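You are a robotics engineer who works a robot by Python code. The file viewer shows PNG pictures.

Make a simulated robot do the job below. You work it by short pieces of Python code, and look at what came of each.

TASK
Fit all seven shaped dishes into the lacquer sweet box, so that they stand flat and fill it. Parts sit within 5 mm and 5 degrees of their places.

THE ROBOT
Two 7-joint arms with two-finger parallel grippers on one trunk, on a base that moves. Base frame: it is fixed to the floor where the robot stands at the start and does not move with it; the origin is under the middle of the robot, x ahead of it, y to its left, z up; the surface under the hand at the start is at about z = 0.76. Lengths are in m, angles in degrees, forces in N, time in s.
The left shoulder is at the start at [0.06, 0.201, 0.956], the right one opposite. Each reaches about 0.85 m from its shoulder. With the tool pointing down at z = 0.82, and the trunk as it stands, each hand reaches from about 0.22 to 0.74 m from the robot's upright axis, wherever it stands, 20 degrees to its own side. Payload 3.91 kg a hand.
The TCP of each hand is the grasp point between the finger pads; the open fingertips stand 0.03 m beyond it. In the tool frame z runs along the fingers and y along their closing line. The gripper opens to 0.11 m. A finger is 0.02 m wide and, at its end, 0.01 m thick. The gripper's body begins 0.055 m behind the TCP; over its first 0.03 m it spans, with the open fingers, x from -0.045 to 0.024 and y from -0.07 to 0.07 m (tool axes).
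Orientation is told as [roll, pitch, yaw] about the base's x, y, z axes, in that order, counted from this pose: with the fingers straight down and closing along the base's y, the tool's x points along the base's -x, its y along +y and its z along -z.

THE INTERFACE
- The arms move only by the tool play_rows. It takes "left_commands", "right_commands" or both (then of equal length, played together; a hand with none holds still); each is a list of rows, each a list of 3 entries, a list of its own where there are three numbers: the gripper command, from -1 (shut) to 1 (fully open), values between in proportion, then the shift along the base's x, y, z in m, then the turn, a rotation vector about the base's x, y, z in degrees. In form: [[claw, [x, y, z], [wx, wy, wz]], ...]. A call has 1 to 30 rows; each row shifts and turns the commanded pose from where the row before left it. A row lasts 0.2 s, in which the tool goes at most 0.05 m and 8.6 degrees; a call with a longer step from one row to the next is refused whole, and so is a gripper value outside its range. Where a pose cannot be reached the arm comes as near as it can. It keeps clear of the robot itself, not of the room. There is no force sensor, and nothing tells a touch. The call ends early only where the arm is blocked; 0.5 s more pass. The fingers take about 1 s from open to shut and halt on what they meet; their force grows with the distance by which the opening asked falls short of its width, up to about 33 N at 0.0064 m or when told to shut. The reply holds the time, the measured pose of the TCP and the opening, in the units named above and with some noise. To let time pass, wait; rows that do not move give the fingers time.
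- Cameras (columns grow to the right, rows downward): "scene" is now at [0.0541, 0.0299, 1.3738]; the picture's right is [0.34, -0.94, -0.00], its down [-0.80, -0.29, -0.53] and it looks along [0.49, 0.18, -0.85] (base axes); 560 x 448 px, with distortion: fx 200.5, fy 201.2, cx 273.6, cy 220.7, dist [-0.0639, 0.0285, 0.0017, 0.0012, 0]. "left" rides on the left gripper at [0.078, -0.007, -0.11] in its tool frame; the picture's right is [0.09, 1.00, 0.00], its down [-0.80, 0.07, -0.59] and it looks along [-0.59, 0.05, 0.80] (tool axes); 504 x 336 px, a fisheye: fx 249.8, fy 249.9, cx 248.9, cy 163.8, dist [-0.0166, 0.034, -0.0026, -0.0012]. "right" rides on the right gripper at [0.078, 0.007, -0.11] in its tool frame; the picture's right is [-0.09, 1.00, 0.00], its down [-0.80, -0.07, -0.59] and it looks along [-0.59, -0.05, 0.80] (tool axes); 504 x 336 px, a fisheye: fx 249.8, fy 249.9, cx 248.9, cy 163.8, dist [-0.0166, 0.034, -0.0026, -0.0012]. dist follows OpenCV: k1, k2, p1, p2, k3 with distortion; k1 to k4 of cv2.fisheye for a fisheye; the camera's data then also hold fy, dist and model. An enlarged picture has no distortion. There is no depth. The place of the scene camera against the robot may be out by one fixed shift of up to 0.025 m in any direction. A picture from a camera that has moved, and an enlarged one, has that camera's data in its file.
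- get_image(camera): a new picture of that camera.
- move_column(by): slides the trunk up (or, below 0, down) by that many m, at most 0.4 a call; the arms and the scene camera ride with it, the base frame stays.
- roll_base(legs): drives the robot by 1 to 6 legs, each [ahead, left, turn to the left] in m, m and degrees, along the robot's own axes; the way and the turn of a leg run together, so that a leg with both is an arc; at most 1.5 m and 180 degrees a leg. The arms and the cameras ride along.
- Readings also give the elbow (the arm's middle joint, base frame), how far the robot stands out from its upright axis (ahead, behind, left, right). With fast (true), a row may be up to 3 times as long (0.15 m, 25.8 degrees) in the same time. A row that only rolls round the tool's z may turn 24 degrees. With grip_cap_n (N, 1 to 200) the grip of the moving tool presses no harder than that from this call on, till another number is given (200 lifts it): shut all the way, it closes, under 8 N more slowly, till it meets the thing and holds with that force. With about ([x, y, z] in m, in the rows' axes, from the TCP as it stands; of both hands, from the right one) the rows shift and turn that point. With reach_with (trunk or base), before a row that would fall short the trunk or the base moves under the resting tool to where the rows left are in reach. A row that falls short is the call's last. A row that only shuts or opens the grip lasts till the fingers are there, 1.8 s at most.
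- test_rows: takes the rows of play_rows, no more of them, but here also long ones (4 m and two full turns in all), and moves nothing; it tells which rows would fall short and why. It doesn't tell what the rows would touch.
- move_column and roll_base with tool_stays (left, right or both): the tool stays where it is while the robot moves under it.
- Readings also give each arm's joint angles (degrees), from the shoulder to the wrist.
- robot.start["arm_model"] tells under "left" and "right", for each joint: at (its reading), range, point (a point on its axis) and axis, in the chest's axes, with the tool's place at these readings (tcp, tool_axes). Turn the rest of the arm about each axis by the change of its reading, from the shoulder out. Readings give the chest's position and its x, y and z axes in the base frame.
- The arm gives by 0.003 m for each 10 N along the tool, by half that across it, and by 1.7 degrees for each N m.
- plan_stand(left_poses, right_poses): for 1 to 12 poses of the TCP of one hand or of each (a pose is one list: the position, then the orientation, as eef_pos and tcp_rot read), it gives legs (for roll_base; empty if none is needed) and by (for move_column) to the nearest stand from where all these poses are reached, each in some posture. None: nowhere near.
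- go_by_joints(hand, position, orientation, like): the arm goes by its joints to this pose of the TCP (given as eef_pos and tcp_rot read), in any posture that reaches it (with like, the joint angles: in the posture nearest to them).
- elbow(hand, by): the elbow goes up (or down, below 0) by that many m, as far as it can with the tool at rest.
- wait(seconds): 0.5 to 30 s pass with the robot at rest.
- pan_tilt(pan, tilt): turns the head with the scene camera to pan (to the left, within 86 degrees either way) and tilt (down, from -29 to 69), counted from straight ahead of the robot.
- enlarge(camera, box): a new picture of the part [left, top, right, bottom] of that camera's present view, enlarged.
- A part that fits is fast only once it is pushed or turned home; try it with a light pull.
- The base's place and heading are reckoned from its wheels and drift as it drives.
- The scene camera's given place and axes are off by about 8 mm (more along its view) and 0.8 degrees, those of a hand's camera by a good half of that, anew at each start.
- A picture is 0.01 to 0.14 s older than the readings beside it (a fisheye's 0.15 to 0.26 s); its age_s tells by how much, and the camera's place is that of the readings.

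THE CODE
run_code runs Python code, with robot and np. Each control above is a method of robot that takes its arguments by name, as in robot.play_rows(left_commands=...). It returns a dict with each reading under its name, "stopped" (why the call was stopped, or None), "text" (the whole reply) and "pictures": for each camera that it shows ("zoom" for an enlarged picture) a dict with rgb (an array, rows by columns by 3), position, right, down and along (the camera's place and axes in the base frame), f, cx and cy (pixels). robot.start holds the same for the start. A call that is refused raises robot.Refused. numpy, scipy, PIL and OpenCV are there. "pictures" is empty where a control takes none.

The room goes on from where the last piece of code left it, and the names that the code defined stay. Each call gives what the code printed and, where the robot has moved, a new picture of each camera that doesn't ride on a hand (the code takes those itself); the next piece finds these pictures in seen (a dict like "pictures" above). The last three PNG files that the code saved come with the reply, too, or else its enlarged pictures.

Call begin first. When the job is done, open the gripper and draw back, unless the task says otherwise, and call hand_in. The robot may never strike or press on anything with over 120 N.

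Request:
begin()

```text
The code runs in /workdir/runs/start0.
t: 0.0
left_eef_pos: [0.4212, 0.3186, 1.0882]
left_tcp_rot: [0.0, 0.1, 0.0]
left_width: 0.1101
left_joint angles: [-0.6, 8.2, 0.6, 77.4, -20.2, 94.5, -0.5]
left_elbow: [0.1052, 0.3144, 1.2687]
right_eef_pos: [0.3618, -0.1083, 1.0262]
right_tcp_rot: [-0.1, 0.1, 0.0]
right_width: 0.1101
right_joint angles: [-26.0, 9.7, 6.0, 100.1, -18.1, 81.6, 36.4]
right_elbow: [0.1114, -0.2932, 1.2752]
trunk travel left (down, up): [-0.4, 0.19]
robot x, y, heading: [-0.0018, 0.0036, 0.0]
stands out: [0.466, 0.287, 0.389, 0.365]
chest position: [0.0009, -0.0006, 0.9561]
chest axes: [[1.0, 0.0, -0.0013], [0.0, 1.0, -0.0004], [0.0013, 0.0004, 1.0]]
head pan, tilt: [19.7, 58.2]
at 0 s; pictures: scene
```

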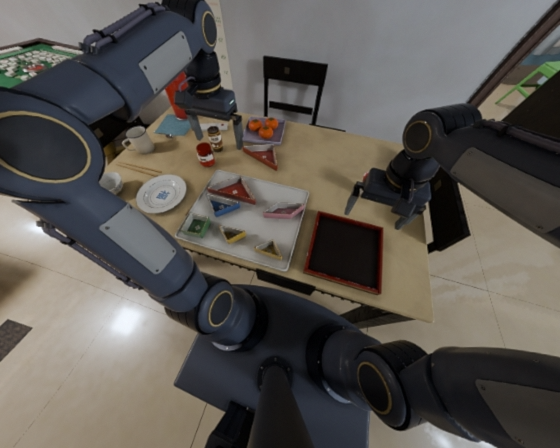

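```python
from PIL import Image
import cv2
def save(p,name,scale=1):
    im=Image.fromarray(p['rgb'])
    if scale!=1: im=im.resize((int(im.width*scale),int(im.height*scale)),Image.LANCZOS)
    im.save(name)
print(robot.start.keys())
print(robot.start['arm_model'])
z=robot.enlarge(camera='scene',box=[160,120,400,310])
print(z['text']); print({k:(v if k!='rgb' else v.shape) for k,v in z['pictures']['zoom'].items()})
save(z['pictures']['zoom'],'z.png')
l=robot.get_image(camera='left'); r=robot.get_image(camera='right')
save(l['pictures']['left'],'l.png',2); save(r['pictures']['right'],'r.png',2)
print({k:(v if k!='rgb' else v.shape) for k,v in l['pictures']['left'].items()})
```

```text
dict_keys(['stopped', 'text', 't', 'left_eef_pos', 'left_tcp_rot', 'left_width', 'left_joint angles', 'left_elbow', 'right_eef_pos', 'right_tcp_rot', 'right_width', 'right_joint angles', 'right_elbow', 'trunk travel left (down, up)', 'robot x, y, heading', 'stands out', 'chest position', 'chest axes', 'head pan, tilt', 'pictures', 'arm_model'])
{'left': {'at': [-0.56, 8.22, 0.57, 77.38, -20.19, 94.5, -0.47], 'range': [[-129.0, 129.0], [-84.0, 118.0], [-147.0, 147.0], [2.0, 152.0], [-164.0, 164.0], [-115.0, 115.0], [-172.0, 172.0]], 'point': [[0.0589, 0.1459, -0.1508], [0.0587, 0.201, 0.0004], [0.0731, 0.2353, 0.0947], [0.1066, 0.3152, 0.3149], [0.2061, 0.316, 0.3229], [0.4176, 0.3177, 0.3399], [0.4177, 0.3177, 0.2699]], 'axis': [[-0.0013, 0.3425, 0.9395], [0.0102, 0.9395, -0.3425], [-0.1417, -0.3377, -0.9305], [0.02, 0.9388, -0.3438], [-0.9968, -0.0081, -0.0801], [-0.0082, 1.0, 0.0003], [-0.0016, -0.0004, 1.0]], 'slides': [False, False, False, False, False, False, False], 'tcp': [0.418, 0.3178, 0.1349], 'tool_axes': [[-1.0, 0.0001, -0.0016], [0.0001, 1.0, 0.0004], [0.0016, 0.0004, -1.0]]},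 'right': {'at': [-25.97, 9.71, 5.98, 100.14, -18.13, 81.59, 36.43], 'range': [[-129.0, 129.0], [-84.0, 118.0], [-147.0, 147.0], [2.0, 152.0], [-164.0, 164.0], [-115.0, 115.0], [-172.0, 172.0]], 'point': [[0.0589, -0.1465, -0.1509], [0.0587, -0.2018, 0.0002], [0.074, -0.229, 0.0967], [0.1096, -0.2927, 0.3218], [0.189, -0.234, 0.3073], [0.358, -0.1094, 0.2766], [0.3581, -0.1093, 0.2066]], 'axis': [[0.0013, 0.3433, -0.9393], [-0.4384, 0.8444, 0.308], [0.1504, -0.269, 0.9514], [-0.5283, 0.7915, 0.3073], [0.7962, 0.5875, -0.1448], [-0.5939, 0.8046, -0.0006], [0.0016, 0.0004, -1.0]], 'slides': [False, False, False, False, False, False, False], 'tcp': [0.3583, -0.1093, 0.0716], 'tool_axes': [[-1.0, -0.0001, -0.0016], [-0.0001, 1.0, 0.0004], [0.0016, 0.0004, -1.0]]}}
2.26 times; it has an f, cx and cy of its own
{'position': array([0.0541, 0.0299, 1.3738]), 'right': array([ 3.364e-01, -9.417e-01, -1.000e-04]), 'down': array([-0.8011, -0.2861, -0.5257]), 'along': array([ 0.495 ,  0.1769, -0.8507]), 'f': 453.2, 'cx': 265.4, 'cy': 236.9, 'age_s': 0.021, 'rgb': (445, 560, 3)}
{'position': array([0.3432, 0.3123, 1.1993]), 'right': array([-8.830e-02,  9.961e-01,  4.000e-04]), 'down': array([0.8019, 0.0708, 0.5931]), 'along': array([ 0.5909,  0.0527, -0.805 ]), 'f': 249.8, 'cx': 248.9, 'cy': 163.8, 'fy': 249.9, 'dist': array([-0.0166,  0.034 , -0.0026, -0.0012]), 'model': 'fisheye', 'age_s': 0.208, 'rgb': (336, 504, 3)}
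at 0 s; pictures: z.png, l.png, r.png
```

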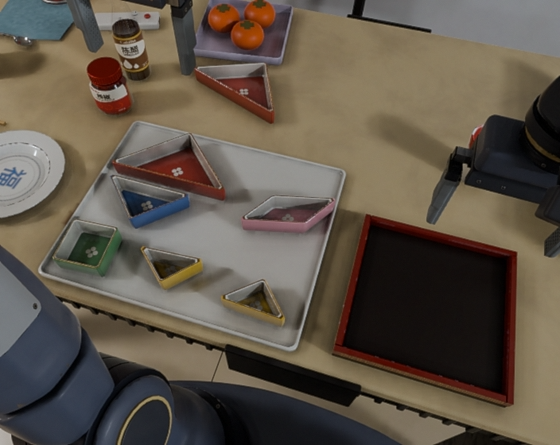

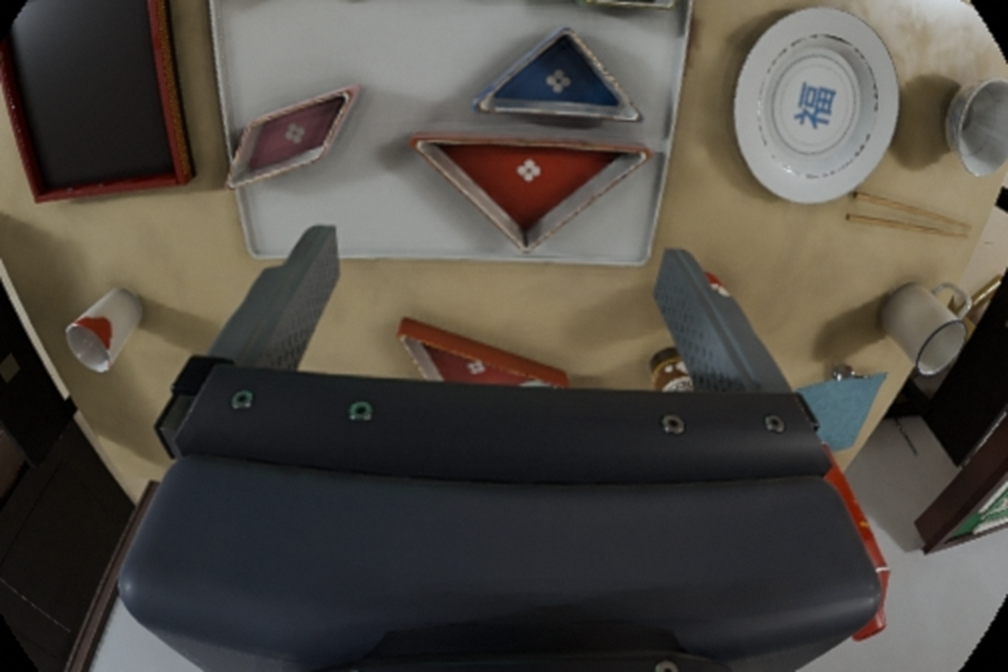

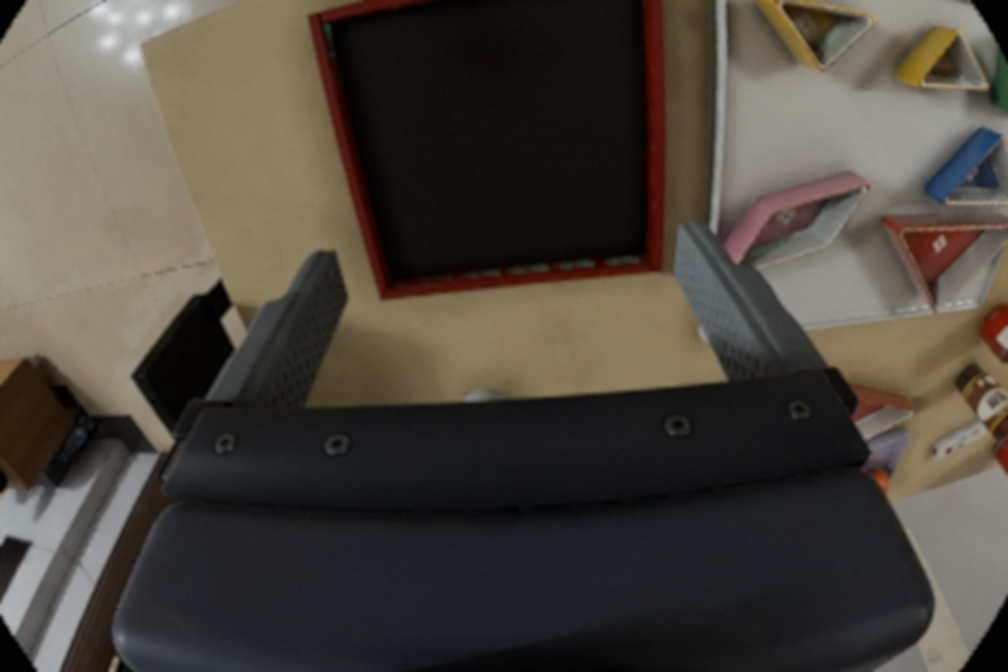

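```python
Z={}
for n,b in dict(box=[295,200,395,300],tray1=[170,165,270,265],tray2=[230,180,320,275]).items():
    z=robot.enlarge(camera='scene',box=b)['pictures']['zoom']; Z[n]=z
    save(z,n+'.png',1.6); print(n,z['rgb'].shape,z['f'],z['cx'],z['cy'])
```

```text
box (445, 560, 3) 876.4 -38.4 92.5
tray1 (445, 560, 3) 877.9 519.9 248.9
tray2 (445, 560, 3) 937.3 273.6 190.9
at 0 s; pictures: box.png, tray1.png, tray2.png
```

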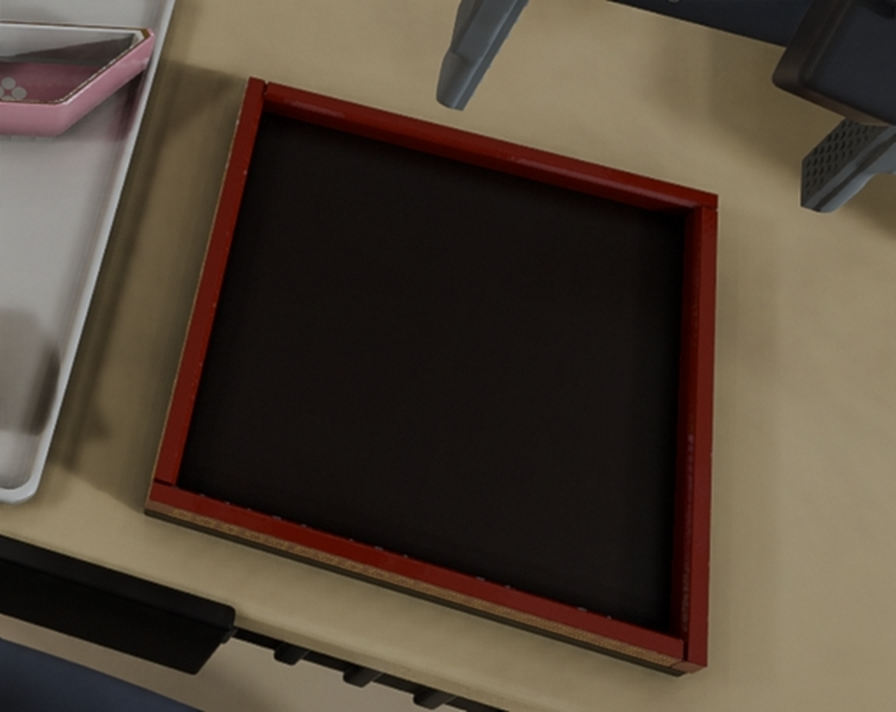

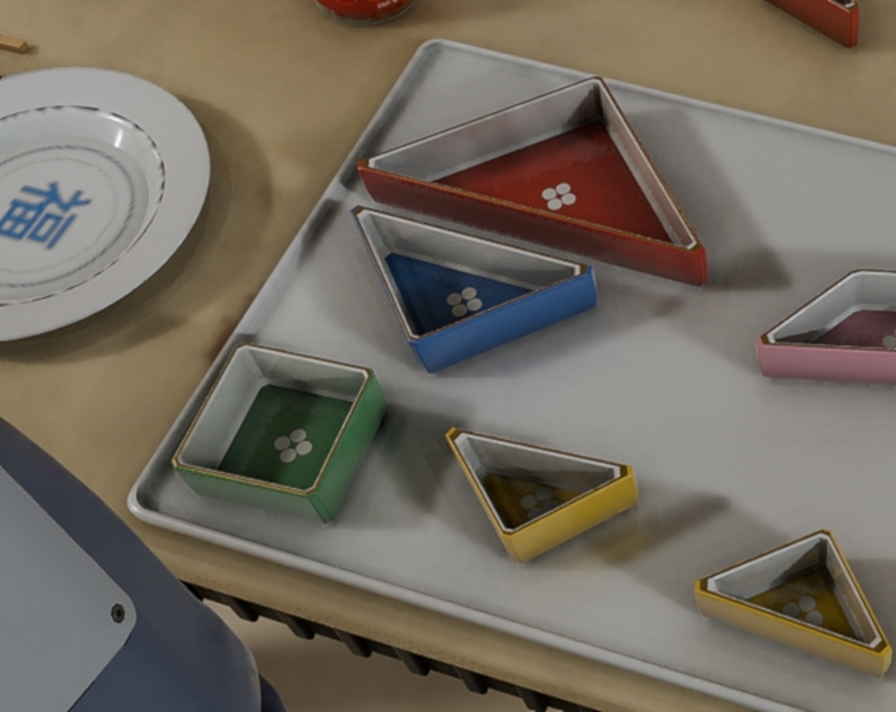

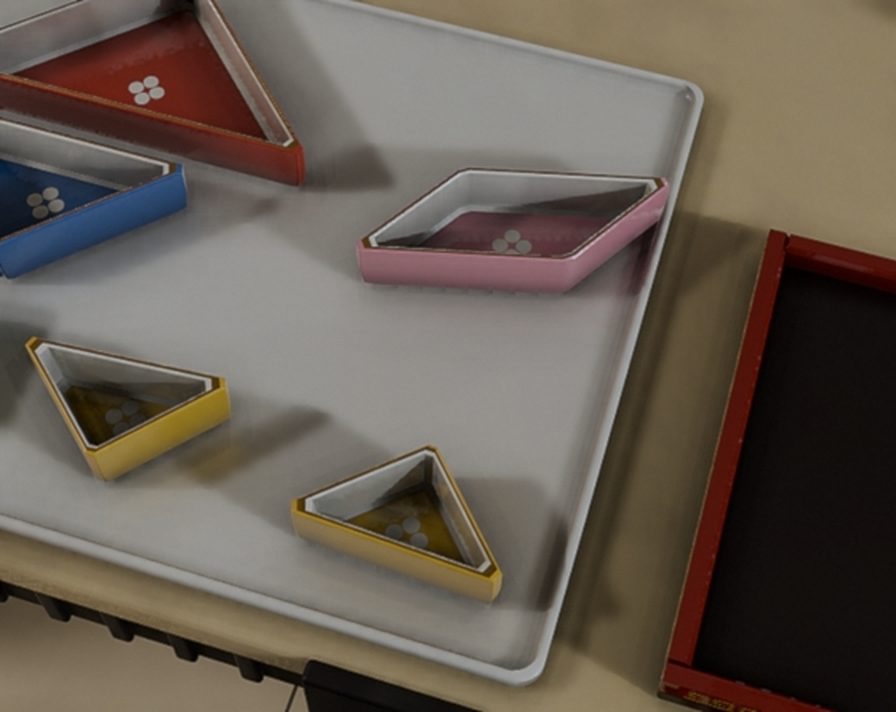

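```python
def ray(p,u,v):
    u=np.atleast_1d(np.array(u,float)); v=np.atleast_1d(np.array(v,float))
    fy=p.get('fy',p['f'])
    K=np.array([[p['f'],0,p['cx']],[0,fy,p['cy']],[0,0,1.]])
    pts=np.stack([u,v],-1).reshape(-1,1,2)
    if p.get('model')=='fisheye':
        n=cv2.fisheye.undistortPoints(pts,K,np.array(p['dist'],float)).reshape(-1,2)
    elif 'dist' in p and p['dist'] is not None:
        n=cv2.undistortPoints(pts,K,np.array(p['dist'],float)).reshape(-1,2)
    else:
        n=np.stack([(u-p['cx'])/p['f'],(v-p['cy'])/fy],-1)
    d=n[:,:1]*p['right']+n[:,1:]*p['down']+p['along']
    return d/np.linalg.norm(d,axis=1,keepdims=True)
def onz(p,uv,z,s=1):
    uv=np.array(uv,float).reshape(-1,2)
    uv=(uv+0.5)/s-0.5
    d=ray(p,uv[:,0],uv[:,1]); t=(z-p['position'][2])/d[:,2]
    return p['position']+d*t[:,None]
np.set_printoptions(precision=4,suppress=True,linewidth=150)
def sides(P): return np.linalg.norm(np.roll(P,-1,0)-P,axis=1)
P=onz(Z['box'],[[250,78],[718,196],[707,667],[150,500]],0.78,1.6);print('box outer',P,sides(P))
P=onz(Z['box'],[[266,86],[702,206],[685,638],[177,487]],0.78,1.6);print('box inner',P,sides(P))
for n,im,uv in [('red','tray1',[[360,163],[598,76],[706,250]]),('blue','tray1',[[352,208],[595,268],[414,345]]),('green','tray1',[[238,343],[374,370],[315,495],[172,464]]),('y1','tray1',[[447,430],[633,470],[508,537]]),('y2','tray1',[[696,585],[828,530],[888,652]]),('pink','tray2',[[358,245],[462,168],[668,180],[572,258]])]:
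    P=onz(Z[im],uv,0.80,1.6); print(n,P,sides(P))
z=robot.enlarge(camera='scene',box=[225,125,305,190])['pictures']['zoom']; Z['far']=z; save(z,'far.png',1.6)
z=robot.enlarge(camera='left',box=[100,0,350,150])['pictures']['zoom']; Z['l']=z; save(z,'lz.png',1.6)
print({k:(v if k!='rgb' else v.shape) for k,v in z.items()})
```

```text
box outer [[ 0.4933  0.0171  0.78  ]
 [ 0.5016 -0.2135  0.78  ]
 [ 0.2717 -0.2228  0.78  ]
 [ 0.2624  0.0077  0.78  ]] [0.2308 0.2302 0.2307 0.2311]
box inner [[ 0.4912  0.0083  0.78  ]
 [ 0.4932 -0.2065  0.78  ]
 [ 0.2804 -0.2136  0.78  ]
 [ 0.2719 -0.0018  0.78  ]] [0.2149 0.2129 0.212  0.2195]
red [[0.4426 0.4373 0.8   ]
 [0.5437 0.344  0.8   ]
 [0.4507 0.2404 0.8   ]] [0.1376 0.1392 0.1971]
blue [[0.4139 0.4257 0.8   ]
 [0.421  0.2893 0.8   ]
 [0.348  0.3533 0.8   ]] [0.1366 0.0971 0.0979]
green [[0.3199 0.4355 0.8   ]
 [0.3284 0.3645 0.8   ]
 [0.2587 0.356  0.8   ]
 [0.2505 0.4273 0.8   ]] [0.0714 0.0703 0.0718 0.0698]
y1 [[0.3101 0.3151 0.8   ]
 [0.32   0.2234 0.8   ]
 [0.2693 0.2626 0.8   ]] [0.0923 0.0641 0.0665]
y2 [[0.2761 0.1734 0.8   ]
 [0.3213 0.1274 0.8   ]
 [0.2749 0.0832 0.8   ]] [0.0645 0.0641 0.0902]
pink [[0.4066 0.1951 0.8   ]
 [0.4645 0.1644 0.8   ]
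 [0.4907 0.0701 0.8   ]
 [0.4329 0.1    0.8   ]] [0.0656 0.0979 0.0651 0.0986]
{'position': array([0.3432, 0.3123, 1.1993]), 'right': array([-0.0883,  0.9961,  0.0004]), 'down': array([0.8019, 0.0708, 0.5931]), 'along': array([ 0.5909,  0.0527, -0.805 ]), 'f': 380.7, 'cx': 310.1, 'cy': 433.0, 'age_s': 0.208, 'rgb': (504, 504, 3)}
at 0 s; pictures: far.png, lz.png
```

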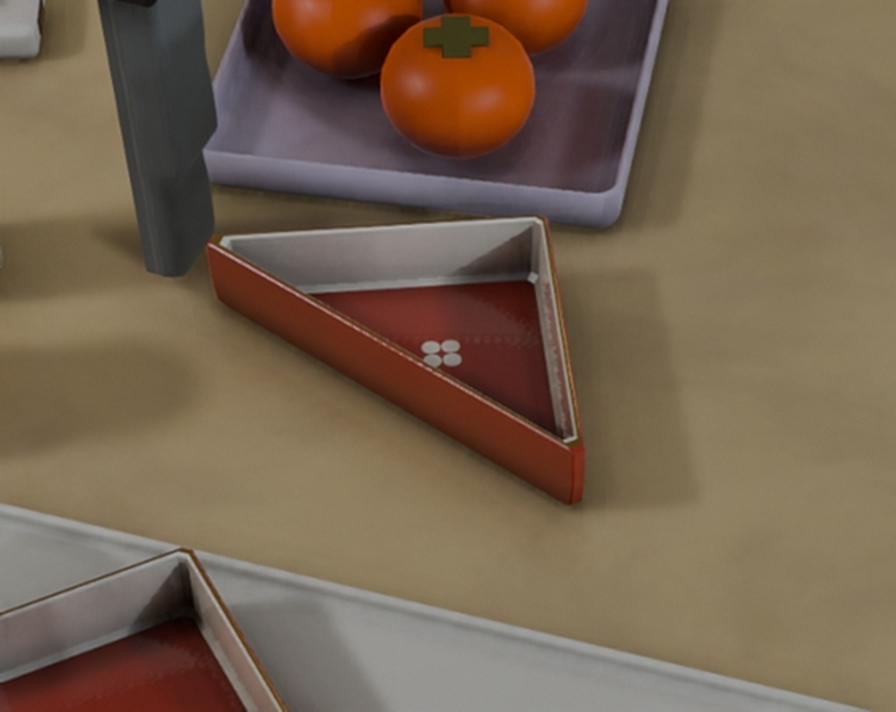

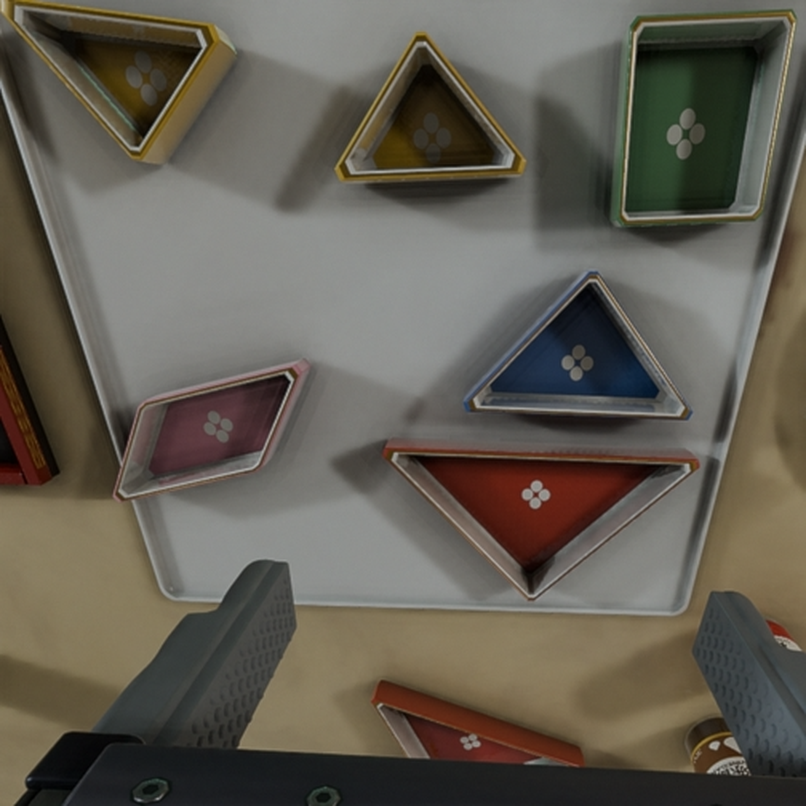

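```python
from scipy.spatial.transform import Rotation as Rot
R0=np.diag([-1.,1,-1])
def Rof(rpy): return Rot.from_euler('xyz',rpy,degrees=True).as_matrix()@R0
def rpyof(R): return Rot.from_matrix(R@R0).as_euler('xyz',degrees=True)
S={'last':robot.start}; GR={'left':1.0,'right':1.0}
def upd(r):
    if 'left_eef_pos' in r: S['last']=r
    return r
def pose(h): r=S['last']; return np.array(r[h+'_eef_pos']),Rof(r[h+'_tcp_rot'])
def mkrows(h,dp,rv,step=0.04,astep=8.0,g=None):
    n=int(max(1,np.ceil(np.linalg.norm(dp)/step),np.ceil(np.linalg.norm(rv)/astep)))
    g=GR[h] if g is None else g
    return [[g,list(map(float,np.array(dp)/n)),list(map(float,np.array(rv)/n))] for i in range(n)]
def play(h,rows,**k):
    for i in range(0,len(rows),30):
        r=upd(robot.play_rows(**{h+'_commands':rows[i:i+30]},**k))
        if r['stopped']: print('STOPPED',r['stopped']); break
    return r
def goto(h,p,rpy=None,step=0.04,astep=8.0,v=True,rv=None):
    p0,Rc=pose(h)
    if rv is None:
        rv=np.zeros(3) if rpy is None else Rot.from_matrix(Rof(rpy)@Rc.T).as_rotvec(degrees=True)
    r=play(h,mkrows(h,np.array(p)-p0,rv,step,astep))
    if v: print(h,r[h+'_eef_pos'],r[h+'_tcp_rot'],r[h+'_width'],r[h+'_joint angles'],'t',r['t'])
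    return r
r=goto('right',[0.33,-0.38,1.06],[0,0,0])
print(r['text']); print(r['pictures'].keys())
for i in range(4):
    r=upd(robot.wait(seconds=0.5)); print(r['left_eef_pos'],r['left_tcp_rot'],r['right_eef_pos'],r['right_tcp_rot'],r['robot x, y, heading'],r['chest position'])
g=robot.get_image(camera='left'); print(g.keys(), g['text'])
```

```text
right [0.3306, -0.3812, 1.059] [-0.1, 0.1, 0.0] 0.1101 [-4.6, -6.4, -15.5, 93.3, -21.4, 89.1, -11.2] t 2.5
t: 2.5
left_eef_pos: [0.4214, 0.3182, 1.0886]
left_tcp_rot: [0.0, 0.1, 0.0]
left_width: 0.1101
left_joint angles: [-0.5, 8.4, 0.6, 77.2, -20.2, 94.6, -0.5]
left_elbow: [0.1086, 0.3145, 1.2704]
right_eef_pos: [0.3306, -0.3812, 1.059]
right_tcp_rot: [-0.1, 0.1, 0.0]
right_width: 0.1101
right_joint angles: [-4.6, -6.4, -15.5, 93.3, -21.4, 89.1, -11.2]
right_elbow: [0.0234, -0.3192, 1.2689]
right joints allow a turn about the tool's z of: [180.0, -160.0]
trunk travel left (down, up): [-0.4, 0.19]
robot x, y, heading: [-0.0018, 0.0036, 0.0]
stands out: [0.466, 0.287, 0.388, 0.45]
chest position: [0.0007, -0.0011, 0.9561]
chest axes: [[1.0, 0.0, -0.0011], [0.0, 1.0, 0.0001], [0.0011, -0.0001, 1.0]]
head pan, tilt: [19.7, 58.2]
dict_keys([])
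[0.4214, 0.3182, 1.0885] [0.0, 0.1, 0.0] [0.3306, -0.381, 1.0591] [-0.1, 0.1, 0.0] [-0.0018, 0.0036, 0.0] [0.0007, -0.0011, 0.9561]
[0.4214, 0.3182, 1.0885] [0.0, 0.1, 0.0] [0.3306, -0.381, 1.059] [-0.1, 0.1, 0.0] [-0.0018, 0.0036, 0.0] [0.0007, -0.0011, 0.9561]
[0.4214, 0.3182, 1.0885] [0.0, 0.1, 0.0] [0.3306, -0.381, 1.059] [-0.1, 0.1, 0.0] [-0.0018, 0.0036, 0.0] [0.0007, -0.0011, 0.9561]
[0.4214, 0.3182, 1.0885] [0.0, 0.1, 0.0] [0.3306, -0.381, 1.059] [-0.1, 0.1, 0.0] [-0.0018, 0.0036, 0.0] [0.0007, -0.0011, 0.9561]
dict_keys(['stopped', 'text', 'taken', 'pictures']) taken
at 4 s; pictures: scene
```

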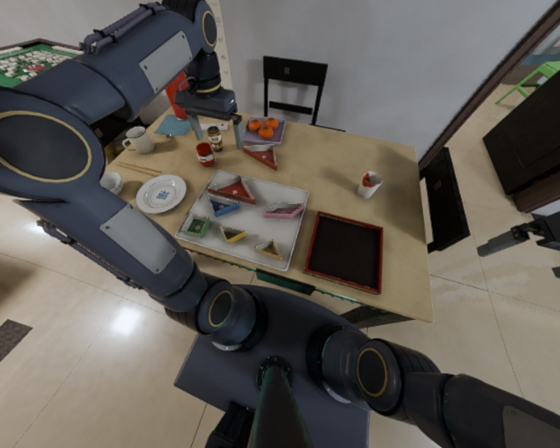

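```python
def proj(p,P):
    P=np.array(P,float).reshape(-1,3)-p['position']
    c=np.stack([P@p['right'],P@p['down'],P@p['along']],-1)
    fy=p.get('fy',p['f'])
    if p.get('model')=='fisheye':
        r=np.hypot(c[:,0],c[:,1]); th=np.arctan2(r,c[:,2]); k=p['dist']
        td=th*(1+k[0]*th**2+k[1]*th**4+k[2]*th**6+k[3]*th**8); s=td/np.maximum(r,1e-9)
        return np.stack([p['cx']+p['f']*c[:,0]*s,p['cy']+fy*c[:,1]*s],-1)
    x=c[:,0]/c[:,2]; y=c[:,1]/c[:,2]
    if p.get('dist') is not None:
        k1,k2,p1,p2,k3=p['dist']; r2=x*x+y*y; q=1+k1*r2+k2*r2**2+k3*r2**3
        x,y=x*q+2*p1*x*y+p2*(r2+2*x*x),y*q+p1*(r2+2*y*y)+2*p2*x*y
    return np.stack([p['cx']+p['f']*x,p['cy']+fy*y],-1)
def ortho(p,c,z,half,res=0.0002):
    # picture up = +x, right = -y
    n=int(round(2*half/res)); a=(np.arange(n)-(n-1)/2)*res
    X=c[0]-a[:,None]+0*a[None,:]; Y=c[1]-a[None,:]+0*a[:,None]
    uv=proj(p,np.stack([X.ravel(),Y.ravel(),np.full(X.size,z)],-1)).reshape(n,n,2).astype(np.float32)
    return cv2.remap(p['rgb'],uv[...,0],uv[...,1],cv2.INTER_CUBIC)
def full(h):
    p=robot.get_image(camera=h)['pictures'][h]
    if h!='scene': p['tp'],p['tR']=pose(h); p['hand']=h
    return p
def zoom(h,box):
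    W,H=(560,448) if h=='scene' else (504,336)
    b=[int(max(0,box[0])),int(max(0,box[1])),int(min(W,box[2])),int(min(H,box[3]))]
    p=robot.enlarge(camera=h,box=b)['pictures']['zoom']
    if h!='scene': p['tp'],p['tR']=pose(h); p['hand']=h
    return p
def zoomat(h,f,P,m=6):
    uv=proj(f,P); lo=uv.min(0)-m; hi=uv.max(0)+m
    return zoom(h,[lo[0],lo[1],hi[0],hi[1]])
# flower guesses
FL={}
for n,im,uv in [('red1','tray1',[559,196]),('blue','tray1',[464,301]),('green','tray1',[293,445]),('y1','tray1',[536,500]),('y2','tray1',[804,610]),('pink','tray2',[512,243]),('red2','far',[441,353])]:
    FL[n]=onz(Z[im],[uv],0.768,1.6)[0]
FLl={}
for n,uv in [('red1',[536,494]),('blue',[577,363]),('green',[686,133]),('y1',[432,135]),('y2',[146,78]),('pink',[218,426]),('red2',[471,741])]:
    FLl[n]=onz(Z['l'],[uv],0.768,1.6)[0]; print(n,FL[n],FLl[n])
r=goto('left',[0.40,0.32,1.03],[0,20,0]); upd(robot.wait(seconds=0.5))
f=full('left'); save(f,'l.png',2)
z=zoomat('left',f,[FLl['green']],25); print(z['f'],z['cx'],z['cy'],z['rgb'].shape); save(z,'lz.png')
print(f['tR'].T@(f['position']-f['tp']), f['tR'].T@f['right'], f['tR'].T@f['down'],f['tR'].T@f['along'])
```

```text
red1 [0.4803 0.3436 0.768 ] [0.4827 0.353  0.768 ]
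blue [0.3982 0.36   0.768 ] [0.3986 0.3682 0.768 ]
green [0.291 0.399 0.768] [0.2876 0.4073 0.768 ]
y1 [0.3037 0.2718 0.768 ] [0.3002 0.2747 0.768 ]
y2 [0.2936 0.1294 0.768 ] [0.2916 0.1305 0.768 ]
pink [0.4526 0.134  0.768 ] [0.4564 0.1367 0.768 ]
red2 [0.7077 0.3083 0.768 ] [0.7172 0.3218 0.768 ]
left [0.3991, 0.3198, 1.0315] [-0.1, 20.1, 0.0] 0.1101 [1.6, 16.8, -1.7, 78.7, -19.8, 103.8, -1.2] t 5.5
1837.7 -208.2 1190.6 (504, 504, 3)
[ 0.0785 -0.0046 -0.1106] [0.0879 0.9961 0.0004] [-0.8012  0.0708 -0.5942] [-0.5918  0.0519  0.8043]
at 6 s; pictures: scene, l.png, lz.png
```

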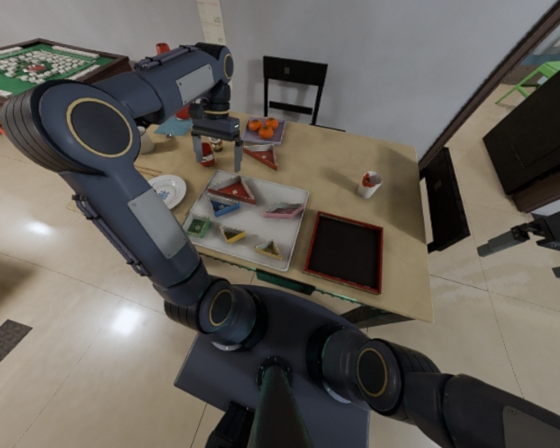

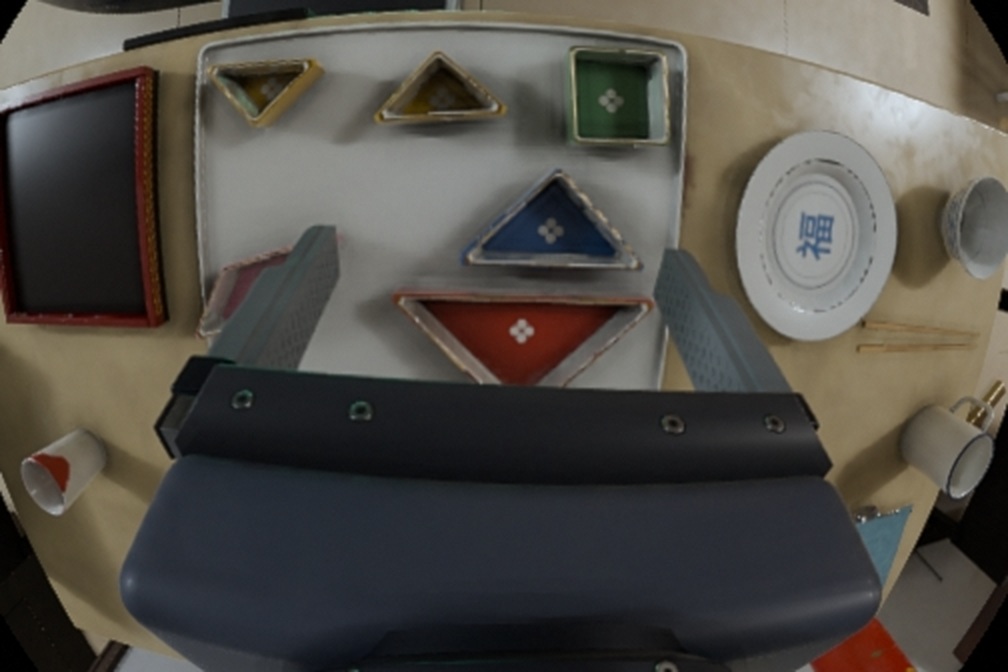

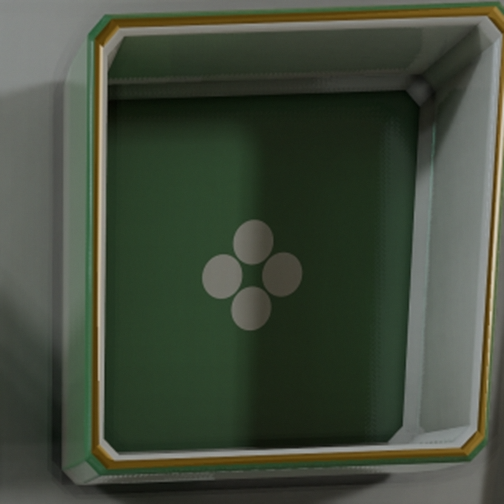

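```python
CAL=[]
def collect(h,names):
    upd(robot.wait(seconds=0.6))
    f=full(h); d={'f':f,'z':{},'r':S['last']}
    for n in names:
        uv=proj(f,[FLl[n]])[0]
        if not(15<uv[0]<490 and 6<uv[1]<190): continue
        d['z'][n]=zoom(h,[uv[0]-36,uv[1]-30,uv[0]+36,uv[1]+30])
    CAL.append(d); print(len(CAL)-1,list(d['z']),f['tR'].T@(f['position']-f['tp']),f['tR'].T@f['along'])
names=['red1','blue','green','y1','y2','pink']
collect('left',names)
for p,rpy in [([0.44,0.33,0.96],[0,0,0]),([0.43,0.25,1.0],[0,0,0]),([0.36,0.33,0.97],[0,30,0]),([0.44,0.38,1.0],[20,10,0]),([0.44,0.27,1.0],[-20,10,0])]:
    goto('left',p,rpy); collect('left',names)
def sheet(ims,cols,name):
    h,w=ims[0].shape[:2]; rows=(len(ims)+cols-1)//cols
    A=np.zeros((rows*h,cols*w,3),np.uint8)
    for i,m in enumerate(ims): A[(i//cols)*h:(i//cols+1)*h,(i%cols)*w:(i%cols+1)*w]=m
    Image.fromarray(A).save(name)
ims=[]
for d in CAL:
    for n in names:
        ims.append(ortho(d['z'][n],FLl[n],0.768,0.02,0.00025) if n in d['z'] else np.zeros((160,160,3),np.uint8))
sheet(ims,6,'sheet.png')
```

```text
0 ['red1', 'blue', 'green', 'y1', 'y2', 'pink'] [ 0.0785 -0.0046 -0.1106] [-0.5921  0.0519  0.8041]
left [0.4388, 0.3327, 0.9592] [0.2, 0.1, 0.0] 0.1101 [5.5, 13.7, -2.5, 92.4, -20.5, 72.1, -1.7] t 8.3
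1 ['red1', 'blue', 'pink'] [ 0.0782 -0.0064 -0.1117] [-0.5931  0.0525  0.8035]
left [0.428, 0.2483, 1.0013] [0.0, -0.1, 0.1] 0.1101 [-4.5, 11.5, 2.4, 93.3, -20.9, 78.3, 11.8] t 9.9
2 ['red1', 'blue', 'pink'] [ 0.0774 -0.0067 -0.11  ] [-0.5933  0.0526  0.8033]
left [0.3598, 0.33, 0.9708] [0.2, 29.9, 0.2] 0.1101 [4.7, 18.5, -4.0, 89.3, -20.9, 100.2, -1.8] t 11.7
3 ['blue', 'green', 'y1', 'y2'] [ 0.0766 -0.0086 -0.1091] [-0.5929  0.0547  0.8035]
left [0.4406, 0.3789, 0.9995] [19.9, 10.2, -0.2] 0.1101 [-0.1, 18.7, -4.1, 83.0, -39.0, 87.9, 0.8] t 13.5
4 ['red1', 'blue', 'pink'] [ 0.078  -0.0054 -0.111 ] [-0.5923  0.0518  0.804 ]
left [0.4406, 0.2707, 0.9989] [-20.1, 10.0, 0.0] 0.1101 [7.7, 18.7, 1.0, 81.0, -1.2, 89.6, -3.2] t 15.4
5 ['red1', 'blue', 'green', 'pink'] [ 0.0773 -0.0069 -0.1102] [-0.5919  0.0502  0.8045]
at 16 s; pictures: scene, sheet.png
```

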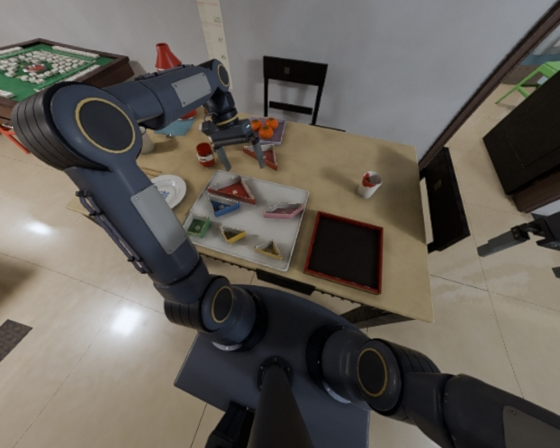

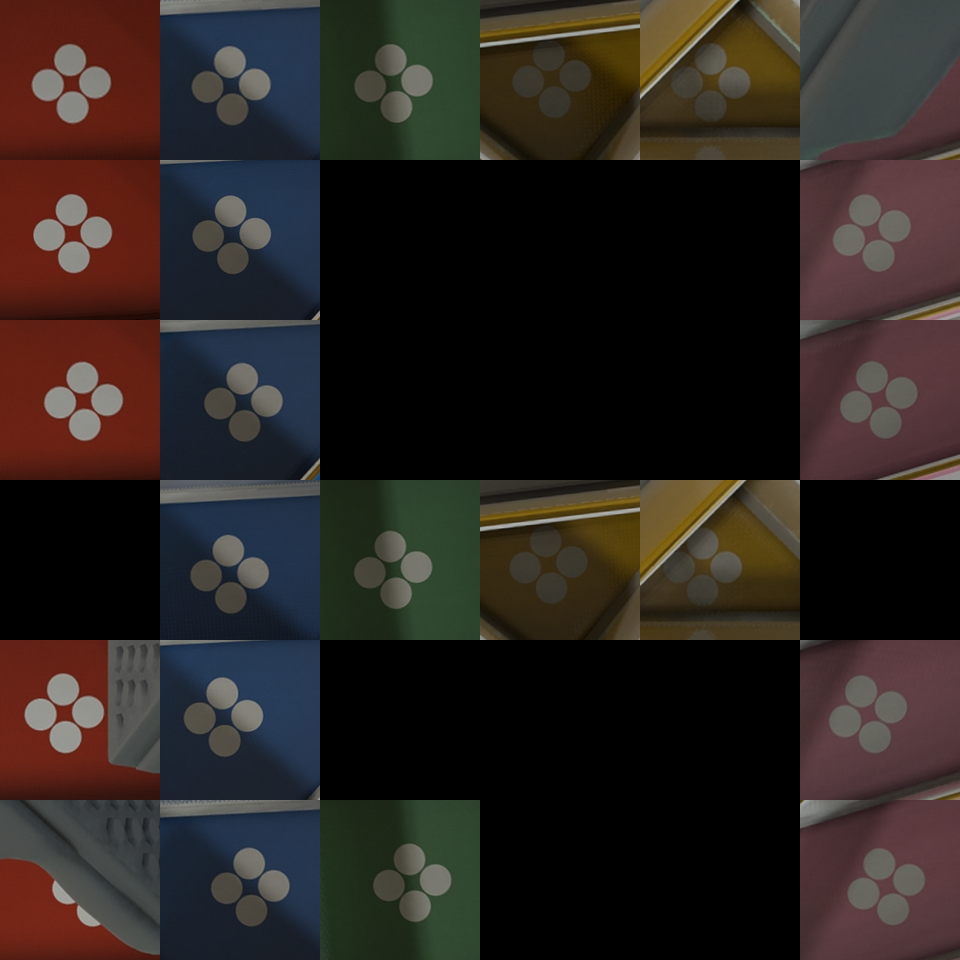

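```python
for p,rpy in [([0.42,0.33,0.99],[0,10,45]),([0.39,0.38,1.0],[0,10,90]),([0.36,0.30,1.02],[0,15,90]),([0.34,0.36,1.0],[0,5,135]),([0.42,0.30,1.05],[0,0,30]),([0.42,0.30,1.0],[0,10,-45]),([0.39,0.28,1.02],[0,15,-90]),([0.38,0.15,1.0],[0,15,-90]),([0.33,0.25,1.0],[0,5,-135])]:
    goto('left',p,rpy); collect('left',names)
ims=[]
for d in CAL[6:]:
    for n in names:
        ims.append(ortho(d['z'][n],FLl[n],0.768,0.02,0.0003125) if n in d['z'] else np.zeros((128,128,3),np.uint8))
sheet(ims,6,'sheet.png')
```

```text
left [0.4212, 0.3303, 0.9901] [0.0, 9.9, 45.1] 0.1101 [3.2, 14.2, -7.7, 85.7, -12.1, 85.0, 37.1] t 17.7
6 ['red1', 'blue', 'green', 'y1', 'pink'] [ 0.0787 -0.0077 -0.1093] [-0.5919  0.0519  0.8044]
left [0.3897, 0.3796, 0.9998] [0.1, 10.1, 90.1] 0.1101 [6.0, 6.7, -15.1, 89.3, -7.7, 80.7, 70.2] t 19.9
7 ['red1', 'blue', 'green', 'y1'] [ 0.0775 -0.0074 -0.1094] [-0.5927  0.0513  0.8038]
left [0.3613, 0.2987, 1.0212] [0.1, 15.0, 90.0] 0.1101 [-0.3, -1.1, -9.6, 98.2, -5.3, 82.0, 81.4] t 21.7
8 ['red1', 'blue', 'green', 'y1'] [ 0.0788 -0.0059 -0.1094] [-0.594   0.0503  0.8029]
left [0.3385, 0.3617, 0.9994] [-0.1, 4.9, 134.8] 0.1101 [4.7, -5.7, -10.3, 103.8, -16.7, 74.5, 122.8] t 24.0
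9 ['blue', 'green', 'y1', 'y2'] [ 0.0797 -0.0071 -0.1096] [-0.5923  0.0521  0.8041]
left [0.4218, 0.2993, 1.0507] [-0.2, 0.1, 30.2] 0.1101 [-2.7, 8.3, -1.4, 85.2, -19.6, 87.2, 32.7] t 27.7
10 ['red1', 'blue', 'green', 'pink'] [ 0.0787 -0.0064 -0.1088] [-0.5934  0.0522  0.8033]
left [0.4195, 0.2995, 0.9988] [0.0, 9.7, -45.2] 0.1101 [1.3, 13.5, 4.4, 90.0, -27.5, 86.1, -36.8] t 30.7
11 ['red1', 'blue', 'y1', 'y2', 'pink'] [ 0.0786 -0.0065 -0.1099] [-0.5926  0.052   0.8039]
left [0.3897, 0.2793, 1.0203] [0.0, 15.0, -90.0] 0.1101 [-1.7, 5.8, 10.5, 99.3, -35.4, 84.6, -71.3] t 32.9
12 ['red1', 'blue', 'green', 'y1', 'y2', 'pink'] [ 0.0784 -0.0064 -0.1108] [-0.5914  0.0529  0.8047]
left [0.3786, 0.1511, 1.001] [0.0, 15.1, -89.8] 0.1101 [-14.5, 15.1, 18.1, 101.1, -33.6, 86.6, -48.2] t 34.8
13 ['y1', 'y2', 'pink'] [ 0.0775 -0.005  -0.1096] [-0.5947  0.0523  0.8021]
left [0.3314, 0.2487, 1.0006] [-0.1, 4.6, -135.0] 0.1101 [-0.2, -5.9, 10.2, 112.6, -23.3, 75.4, -119.0] t 37.1
14 ['green', 'y1', 'y2', 'pink'] [ 0.0792 -0.0077 -0.11  ] [-0.592   0.052   0.8042]
at 38 s; pictures: scene, sheet.png
```

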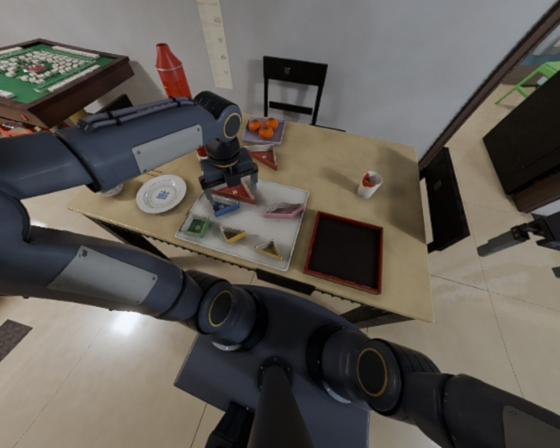

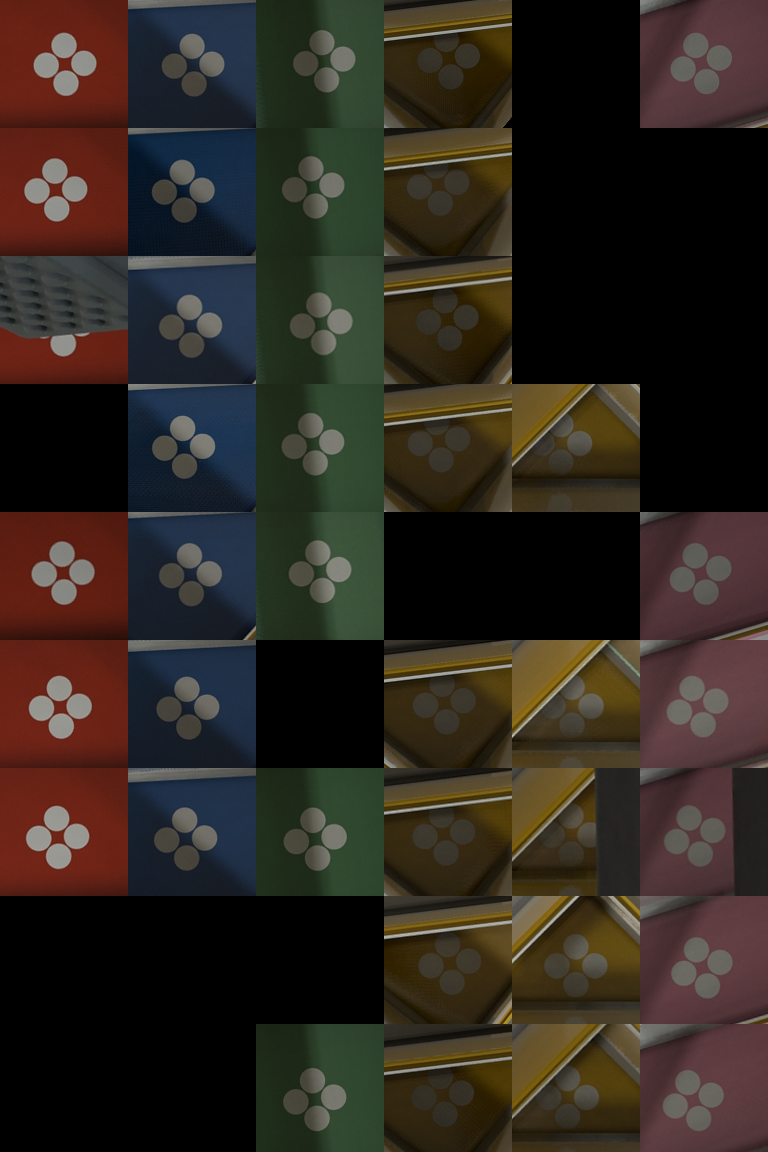

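```python
from scipy.optimize import least_squares, minimize
from scipy.ndimage import map_coordinates, gaussian_filter
def white(im):
    im=im.astype(float)+4; return im.min(2)/im.max(2)
def findflower(p,c,z,half=0.02,res=0.0002,angs=np.arange(0,90,6)):
    im=ortho(p,c,z,half,res); w=gaussian_filter(white(im),1.0).astype(np.float32); n=w.shape[0]
    m=int(0.0115/res); a=np.arange(-m,m+1)*res; best=(-1,)
    for an in angs:
        T=np.zeros((2*m+1,2*m+1),np.float32)
        for k in range(4):
            t=np.radians(an+90*k); T+=((-a[:,None]-0.0059*np.cos(t))**2+(-a[None,:]-0.0059*np.sin(t))**2<0.004**2)
        M=cv2.matchTemplate(w,T,cv2.TM_CCOEFF_NORMED); i,j=np.unravel_index(M.argmax(),M.shape)
        if M[i,j]>best[0]: best=(M[i,j],an,c[0]-(i+m-(n-1)/2)*res,c[1]-(j+m-(n-1)/2)*res)
    # refine on petal edges
    th=np.linspace(0,2*np.pi,40,endpoint=False)
    def sc(q):
        x,y,an,d,r=q; t=np.radians(an+90*np.arange(4))[:,None]; s=0
        for rr,sg in((r-0.3,1),(r+0.3,-1)):
            X=x+d*np.cos(t)+rr*np.cos(th); Y=y+d*np.sin(t)+rr*np.sin(th)
            s=s+sg*map_coordinates(w,[(c[0]-X/1e3)/res+(n-1)/2,(c[1]-Y/1e3)/res+(n-1)/2],order=1)
        return -s.mean()
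    q0=np.array([best[2]*1e3,best[3]*1e3,best[1],5.9,4.0])
    o=minimize(sc,q0,method='Nelder-Mead',options=dict(initial_simplex=np.vstack([q0,q0+np.diag([.2,.2,2,.15,.1])]),xatol=0.005,fatol=1e-6))
    return best[0],np.array([o.x[0]/1e3,o.x[1]/1e3,z]),o.x[2:],-o.fun
OBS=[]
for i,d in enumerate(CAL):
    for n,z in d['z'].items():
        s,P,q,e=findflower(z,FLl[n],0.768)
        ok=s>0.8
        print(i,n,round(float(s),2),P[:2],q.round(2),round(e,2),ok)
        if ok:
            v=P-z['position']; c=np.array([v@z['right'],v@z['down'],v@z['along']]); OBS.append((i,n,c/np.linalg.norm(c)))
```

```text
0 red1 0.95 [0.4818 0.3551] [3.07 5.96 3.99] 0.45 True
0 blue 0.87 [0.3972 0.3704] [2.97 5.92 4.12] 0.25 True
0 green 0.93 [0.2868 0.4089] [6.86 5.94 3.96] 0.16 True
0 y1 0.78 [0.3005 0.2767] [6.91 5.95 3.93] 0.25 False
0 y2 0.83 [0.2909 0.1328] [-0.04  5.98  3.93] 0.26 True
0 pink 0.3 [0.4606 0.1282] [7.38 6.04 4.21] 0.02 False
1 red1 0.95 [0.4843 0.3548] [2.94 5.92 3.95] 0.5 True
1 blue 0.89 [0.3999 0.3703] [2.87 5.92 4.04] 0.27 True
1 pink 0.96 [0.4582 0.1387] [16.77  6.01  4.  ] 0.14 True
2 red1 0.95 [0.4824 0.3521] [2.97 5.93 3.99] 0.46 True
2 blue 0.89 [0.398  0.3674] [2.92 5.91 4.11] 0.24 True
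2 pink 0.96 [0.4564 0.137 ] [16.82  5.99  3.98] 0.16 True
3 blue 0.9 [0.395  0.3708] [2.99 5.91 4.1 ] 0.27 True
3 green 0.93 [0.2852 0.409 ] [7.13 5.9  3.96] 0.16 True
3 y1 0.82 [0.299  0.2775] [6.93 5.91 3.9 ] 0.26 True
3 y2 0.83 [0.2898 0.1348] [-0.1   5.97  3.93] 0.22 True
4 red1 0.92 [0.4844 0.3569] [2.93 5.98 4.  ] 0.47 True
4 blue 0.88 [0.3993 0.3724] [2.96 5.98 4.1 ] 0.26 True
4 pink 0.95 [0.4578 0.1397] [16.94  6.05  4.02] 0.14 True
5 red1 0.35 [0.4807 0.3503] [2.8  5.9  3.74] 0.11 False
5 blue 0.88 [0.3968 0.3656] [2.87 5.91 4.11] 0.24 True
5 green 0.92 [0.2869 0.4043] [6.67 5.92 3.99] 0.15 True
5 pink 0.96 [0.4547 0.1351] [16.84  6.    3.98] 0.15 True
6 red1 0.95 [0.4826 0.3527] [3.07 5.93 3.98] 0.48 True
6 blue 0.88 [0.3982 0.3679] [2.99 5.91 4.08] 0.25 True
6 green 0.9 [0.2885 0.406 ] [6.97 5.91 3.95] 0.15 True
6 y1 0.81 [0.302  0.2745] [6.89 5.91 3.91] 0.37 True
6 pink 0.96 [0.4566 0.1375] [16.81  5.96  3.96] 0.17 True
7 red1 0.95 [0.4833 0.3555] [2.87 5.94 3.96] 0.48 True
7 blue 0.93 [0.3988 0.371 ] [2.85 5.92 4.04] 0.44 True
7 green 0.93 [0.2891 0.4095] [6.97 5.91 3.96] 0.16 True
7 y1 0.74 [0.3025 0.2778] [6.84 5.88 3.88] 0.24 False
8 red1 0.46 [0.4812 0.3535] [2.95 5.96 4.  ] 0.14 False
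8 blue 0.88 [0.3966 0.3686] [3.01 5.93 4.11] 0.24 True
8 green 0.88 [0.2865 0.407 ] [7.12 5.94 3.97] 0.14 True
8 y1 0.78 [0.3003 0.2749] [6.97 5.91 3.91] 0.33 False
9 blue 0.93 [0.3988 0.3708] [2.82 5.95 4.07] 0.38 True
9 green 0.93 [0.2888 0.4095] [6.86 5.93 3.96] 0.16 True
9 y1 0.76 [0.3023 0.2775] [6.81 5.92 3.91] 0.24 False
9 y2 0.79 [0.293  0.1352] [-0.25  5.9   3.89] 0.22 False
10 red1 0.95 [0.4836 0.3533] [2.93 5.95 4.  ] 0.45 True
10 blue 0.89 [0.399  0.3687] [2.9  5.93 4.1 ] 0.25 True
10 green 0.9 [0.289  0.4073] [6.84 5.94 3.96] 0.14 True
10 pink 0.96 [0.4571 0.1378] [16.73  5.99  3.99] 0.16 True
11 red1 0.95 [0.4817 0.3541] [2.96 5.93 3.95] 0.47 True
11 blue 0.89 [0.3973 0.3695] [2.91 5.92 4.06] 0.27 True
11 y1 0.8 [0.3005 0.2758] [6.98 5.97 3.93] 0.26 True
11 y2 0.82 [0.2909 0.1316] [0.08 5.92 3.89] 0.22 True
11 pink 0.96 [0.4556 0.1387] [16.87  5.98  3.96] 0.14 True
12 red1 0.95 [0.481 0.355] [3.08 5.95 3.98] 0.46 True
12 blue 0.88 [0.3964 0.3702] [3.04 5.93 4.12] 0.26 True
12 green 0.93 [0.2854 0.4088] [6.96 5.97 4.01] 0.16 True
12 y1 0.8 [0.2995 0.276 ] [7.38 5.96 3.92] 0.24 True
12 y2 0.48 [0.2907 0.132 ] [0.07 6.   3.95] 0.18 False
12 pink 0.96 [0.4552 0.1396] [17.06  5.97  3.96] 0.14 True
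13 y1 0.78 [0.2991 0.2741] [6.96 5.93 3.92] 0.26 False
13 y2 0.92 [0.2897 0.1305] [0.03 5.96 3.94] 0.31 True
13 pink 0.96 [0.454  0.1373] [16.86  5.95  3.94] 0.16 True
14 green 0.92 [0.284 0.409] [7.02 5.98 4.  ] 0.16 True
14 y1 0.79 [0.2978 0.2763] [6.9  5.95 3.92] 0.29 False
14 y2 0.85 [0.2886 0.1332] [0.   5.99 3.93] 0.26 True
14 pink 0.96 [0.4525 0.1401] [16.79  5.93  3.94] 0.14 True
at 38 s; pictures: none, as the robot has not moved
```

```python
OBS=[]
for i,d in enumerate(CAL):
    for n,z in d['z'].items():
        s,P,q,e=findflower(z,FLl[n],0.768)
        if s>0.73 and (i,n)!=(12,'y1'):
            v=P-z['position']; c=np.array([v@z['right'],v@z['down'],v@z['along']]); OBS.append((i,n,c/np.linalg.norm(c)))
def camR(p):
    M=np.stack([p['right'],p['down'],p['along']],1); u,_,vt=np.linalg.svd(M); return u@vt
NV=len(CAL)
TCm=np.mean([d['f']['tR'].T@(d['f']['position']-d['f']['tp']) for d in CAL],0)
RCm=Rot.from_matrix([d['f']['tR'].T@camR(d['f']) for d in CAL]).mean().as_matrix()
print(TCm,RCm)
def base_pose(i,mode):
    f=CAL[i]['f']
    if mode=='cam': return f['position'],camR(f)
    if mode=='tcp': return f['tp']+f['tR']@TCm,f['tR']@RCm
def fit(mode,sp=0.0008,sr=0.1):
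    B=[base_pose(i,mode) for i in range(NV)]
    def res(x,det=False):
        dt=x[:3]; dR=Rot.from_rotvec(x[3:6]).as_matrix(); Pn=x[6:24].reshape(6,3); E=x[24:].reshape(NV,6)
        out=[]
        Cs=[(B[i][0]+B[i][1]@dt+E[i,:3],Rot.from_rotvec(E[i,3:]).as_matrix()@B[i][1]@dR) for i in range(NV)]
        for i,n,c in OBS:
            v=Cs[i][1].T@(Pn[names.index(n)]-Cs[i][0]); v/=np.linalg.norm(v); out+=list((v-c)/0.0002)
        if det: return np.array(out),Cs
        out+=list((Pn[:,2]-Pn[:,2].mean())/0.0005)
        return np.r_[out,E[:,:3].ravel()/sp,E[:,3:].ravel()/np.radians(sr),dt/0.005,x[3:6]/np.radians(0.6)]
    x0=np.r_[np.zeros(6),np.array([FLl[n] for n in names]).ravel(),np.zeros(NV*6)]
    o=least_squares(res,x0,x_scale=1e-3); cov=np.linalg.inv(o.jac.T@o.jac); sd=np.sqrt(np.diag(cov))
    x=o.x; E=x[24:].reshape(NV,6)
    print(mode,'cost',o.cost,'dt',x[:3]*1e3,'+-',sd[:3]*1e3,'dr',np.degrees(x[3:6]),'+-',np.degrees(sd[3:6]))
    print(x[6:24].reshape(6,3)); print('E rms',E[:,:3].std(0)*1e3,np.degrees(E[:,3:].std(0)),'obs rms',res(x,True)[0].std())
    return x,res(x,True)[1]
xc,Cc=fit('cam'); xt,Ct=fit('tcp')
print(np.c_[xc[24:].reshape(NV,6)[:,:3]*1e3,xt[24:].reshape(NV,6)[:,:3]*1e3].round(1))
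```

```text
[ 0.0782 -0.0066 -0.11  ] [[ 0.0883 -0.8006 -0.5927]
 [ 0.9961  0.0713  0.052 ]
 [ 0.0006 -0.595   0.8037]]
cam cost 18.660983966161947 dt [-1.6942  2.5492 -6.847 ] +- [0.3303 0.6775 1.1854] dr [-0.039   0.0976  0.7601] +- [0.0485 0.0835 0.1485]
[[0.4846 0.3543 0.768 ]
 [0.3985 0.3709 0.768 ]
 [0.2864 0.4116 0.7681]
 [0.2989 0.2765 0.768 ]
 [0.2876 0.1305 0.7679]
 [0.4551 0.1353 0.7682]]
E rms [0.328  0.4661 0.632 ] [0.0325 0.0348 0.05  ] obs rms 0.23072840822782223
tcp cost 18.0703799966637 dt [-1.6742  2.4808 -6.9049] +- [0.3298 0.677  1.1846] dr [-0.0114  0.11    0.728 ] +- [0.0486 0.0837 0.1487]
[[0.4835 0.3541 0.7691]
 [0.3977 0.3706 0.7693]
 [0.2861 0.411  0.7694]
 [0.2985 0.2765 0.7693]
 [0.2874 0.1309 0.7694]
 [0.4543 0.1358 0.7692]]
E rms [0.4282 0.4999 0.4469] [0.0359 0.035  0.0526] obs rms 0.23429371657074802
[[-0.3 -0.5  0.2 -0.6  1.   0.7]
 [-0.5 -0.9 -0.8 -0.8 -0.7  0.9]
 [ 0.1 -0.1 -0.2  0.6  0.1 -0.1]
 [ 0.   0.7  1.4  0.4 -0.9 -0.1]
 [ 0.5 -0.3 -1.1  0.3  0.2  0.1]
 [ 0.1  0.3  0.3  0.5 -0.1  0.5]
 [-0.1  0.9  0.4 -0.1 -0.1 -0.1]
 [-0.  -0.3  0.6  0.1  0.1 -0.1]
 [ 0.1  0.3  0.5 -0.1  0.5  0.2]
 [-0.7  0.4  0.1 -0.2 -0.1  0. ]
 [-0.1 -0.2  0.4 -0.5  0.1 -0.8]
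 [ 0.  -0.2 -0.3 -0.4 -0.2 -0.3]
 [ 0.3  0.4 -0.8  0.1  0.3 -0.1]
 [-0.2  0.1 -0.3  0.5 -0.8 -0.7]
 [ 0.7 -0.4 -0.3  0.3  0.7 -0.2]]
at 38 s; pictures: none, as the robot has not moved
```

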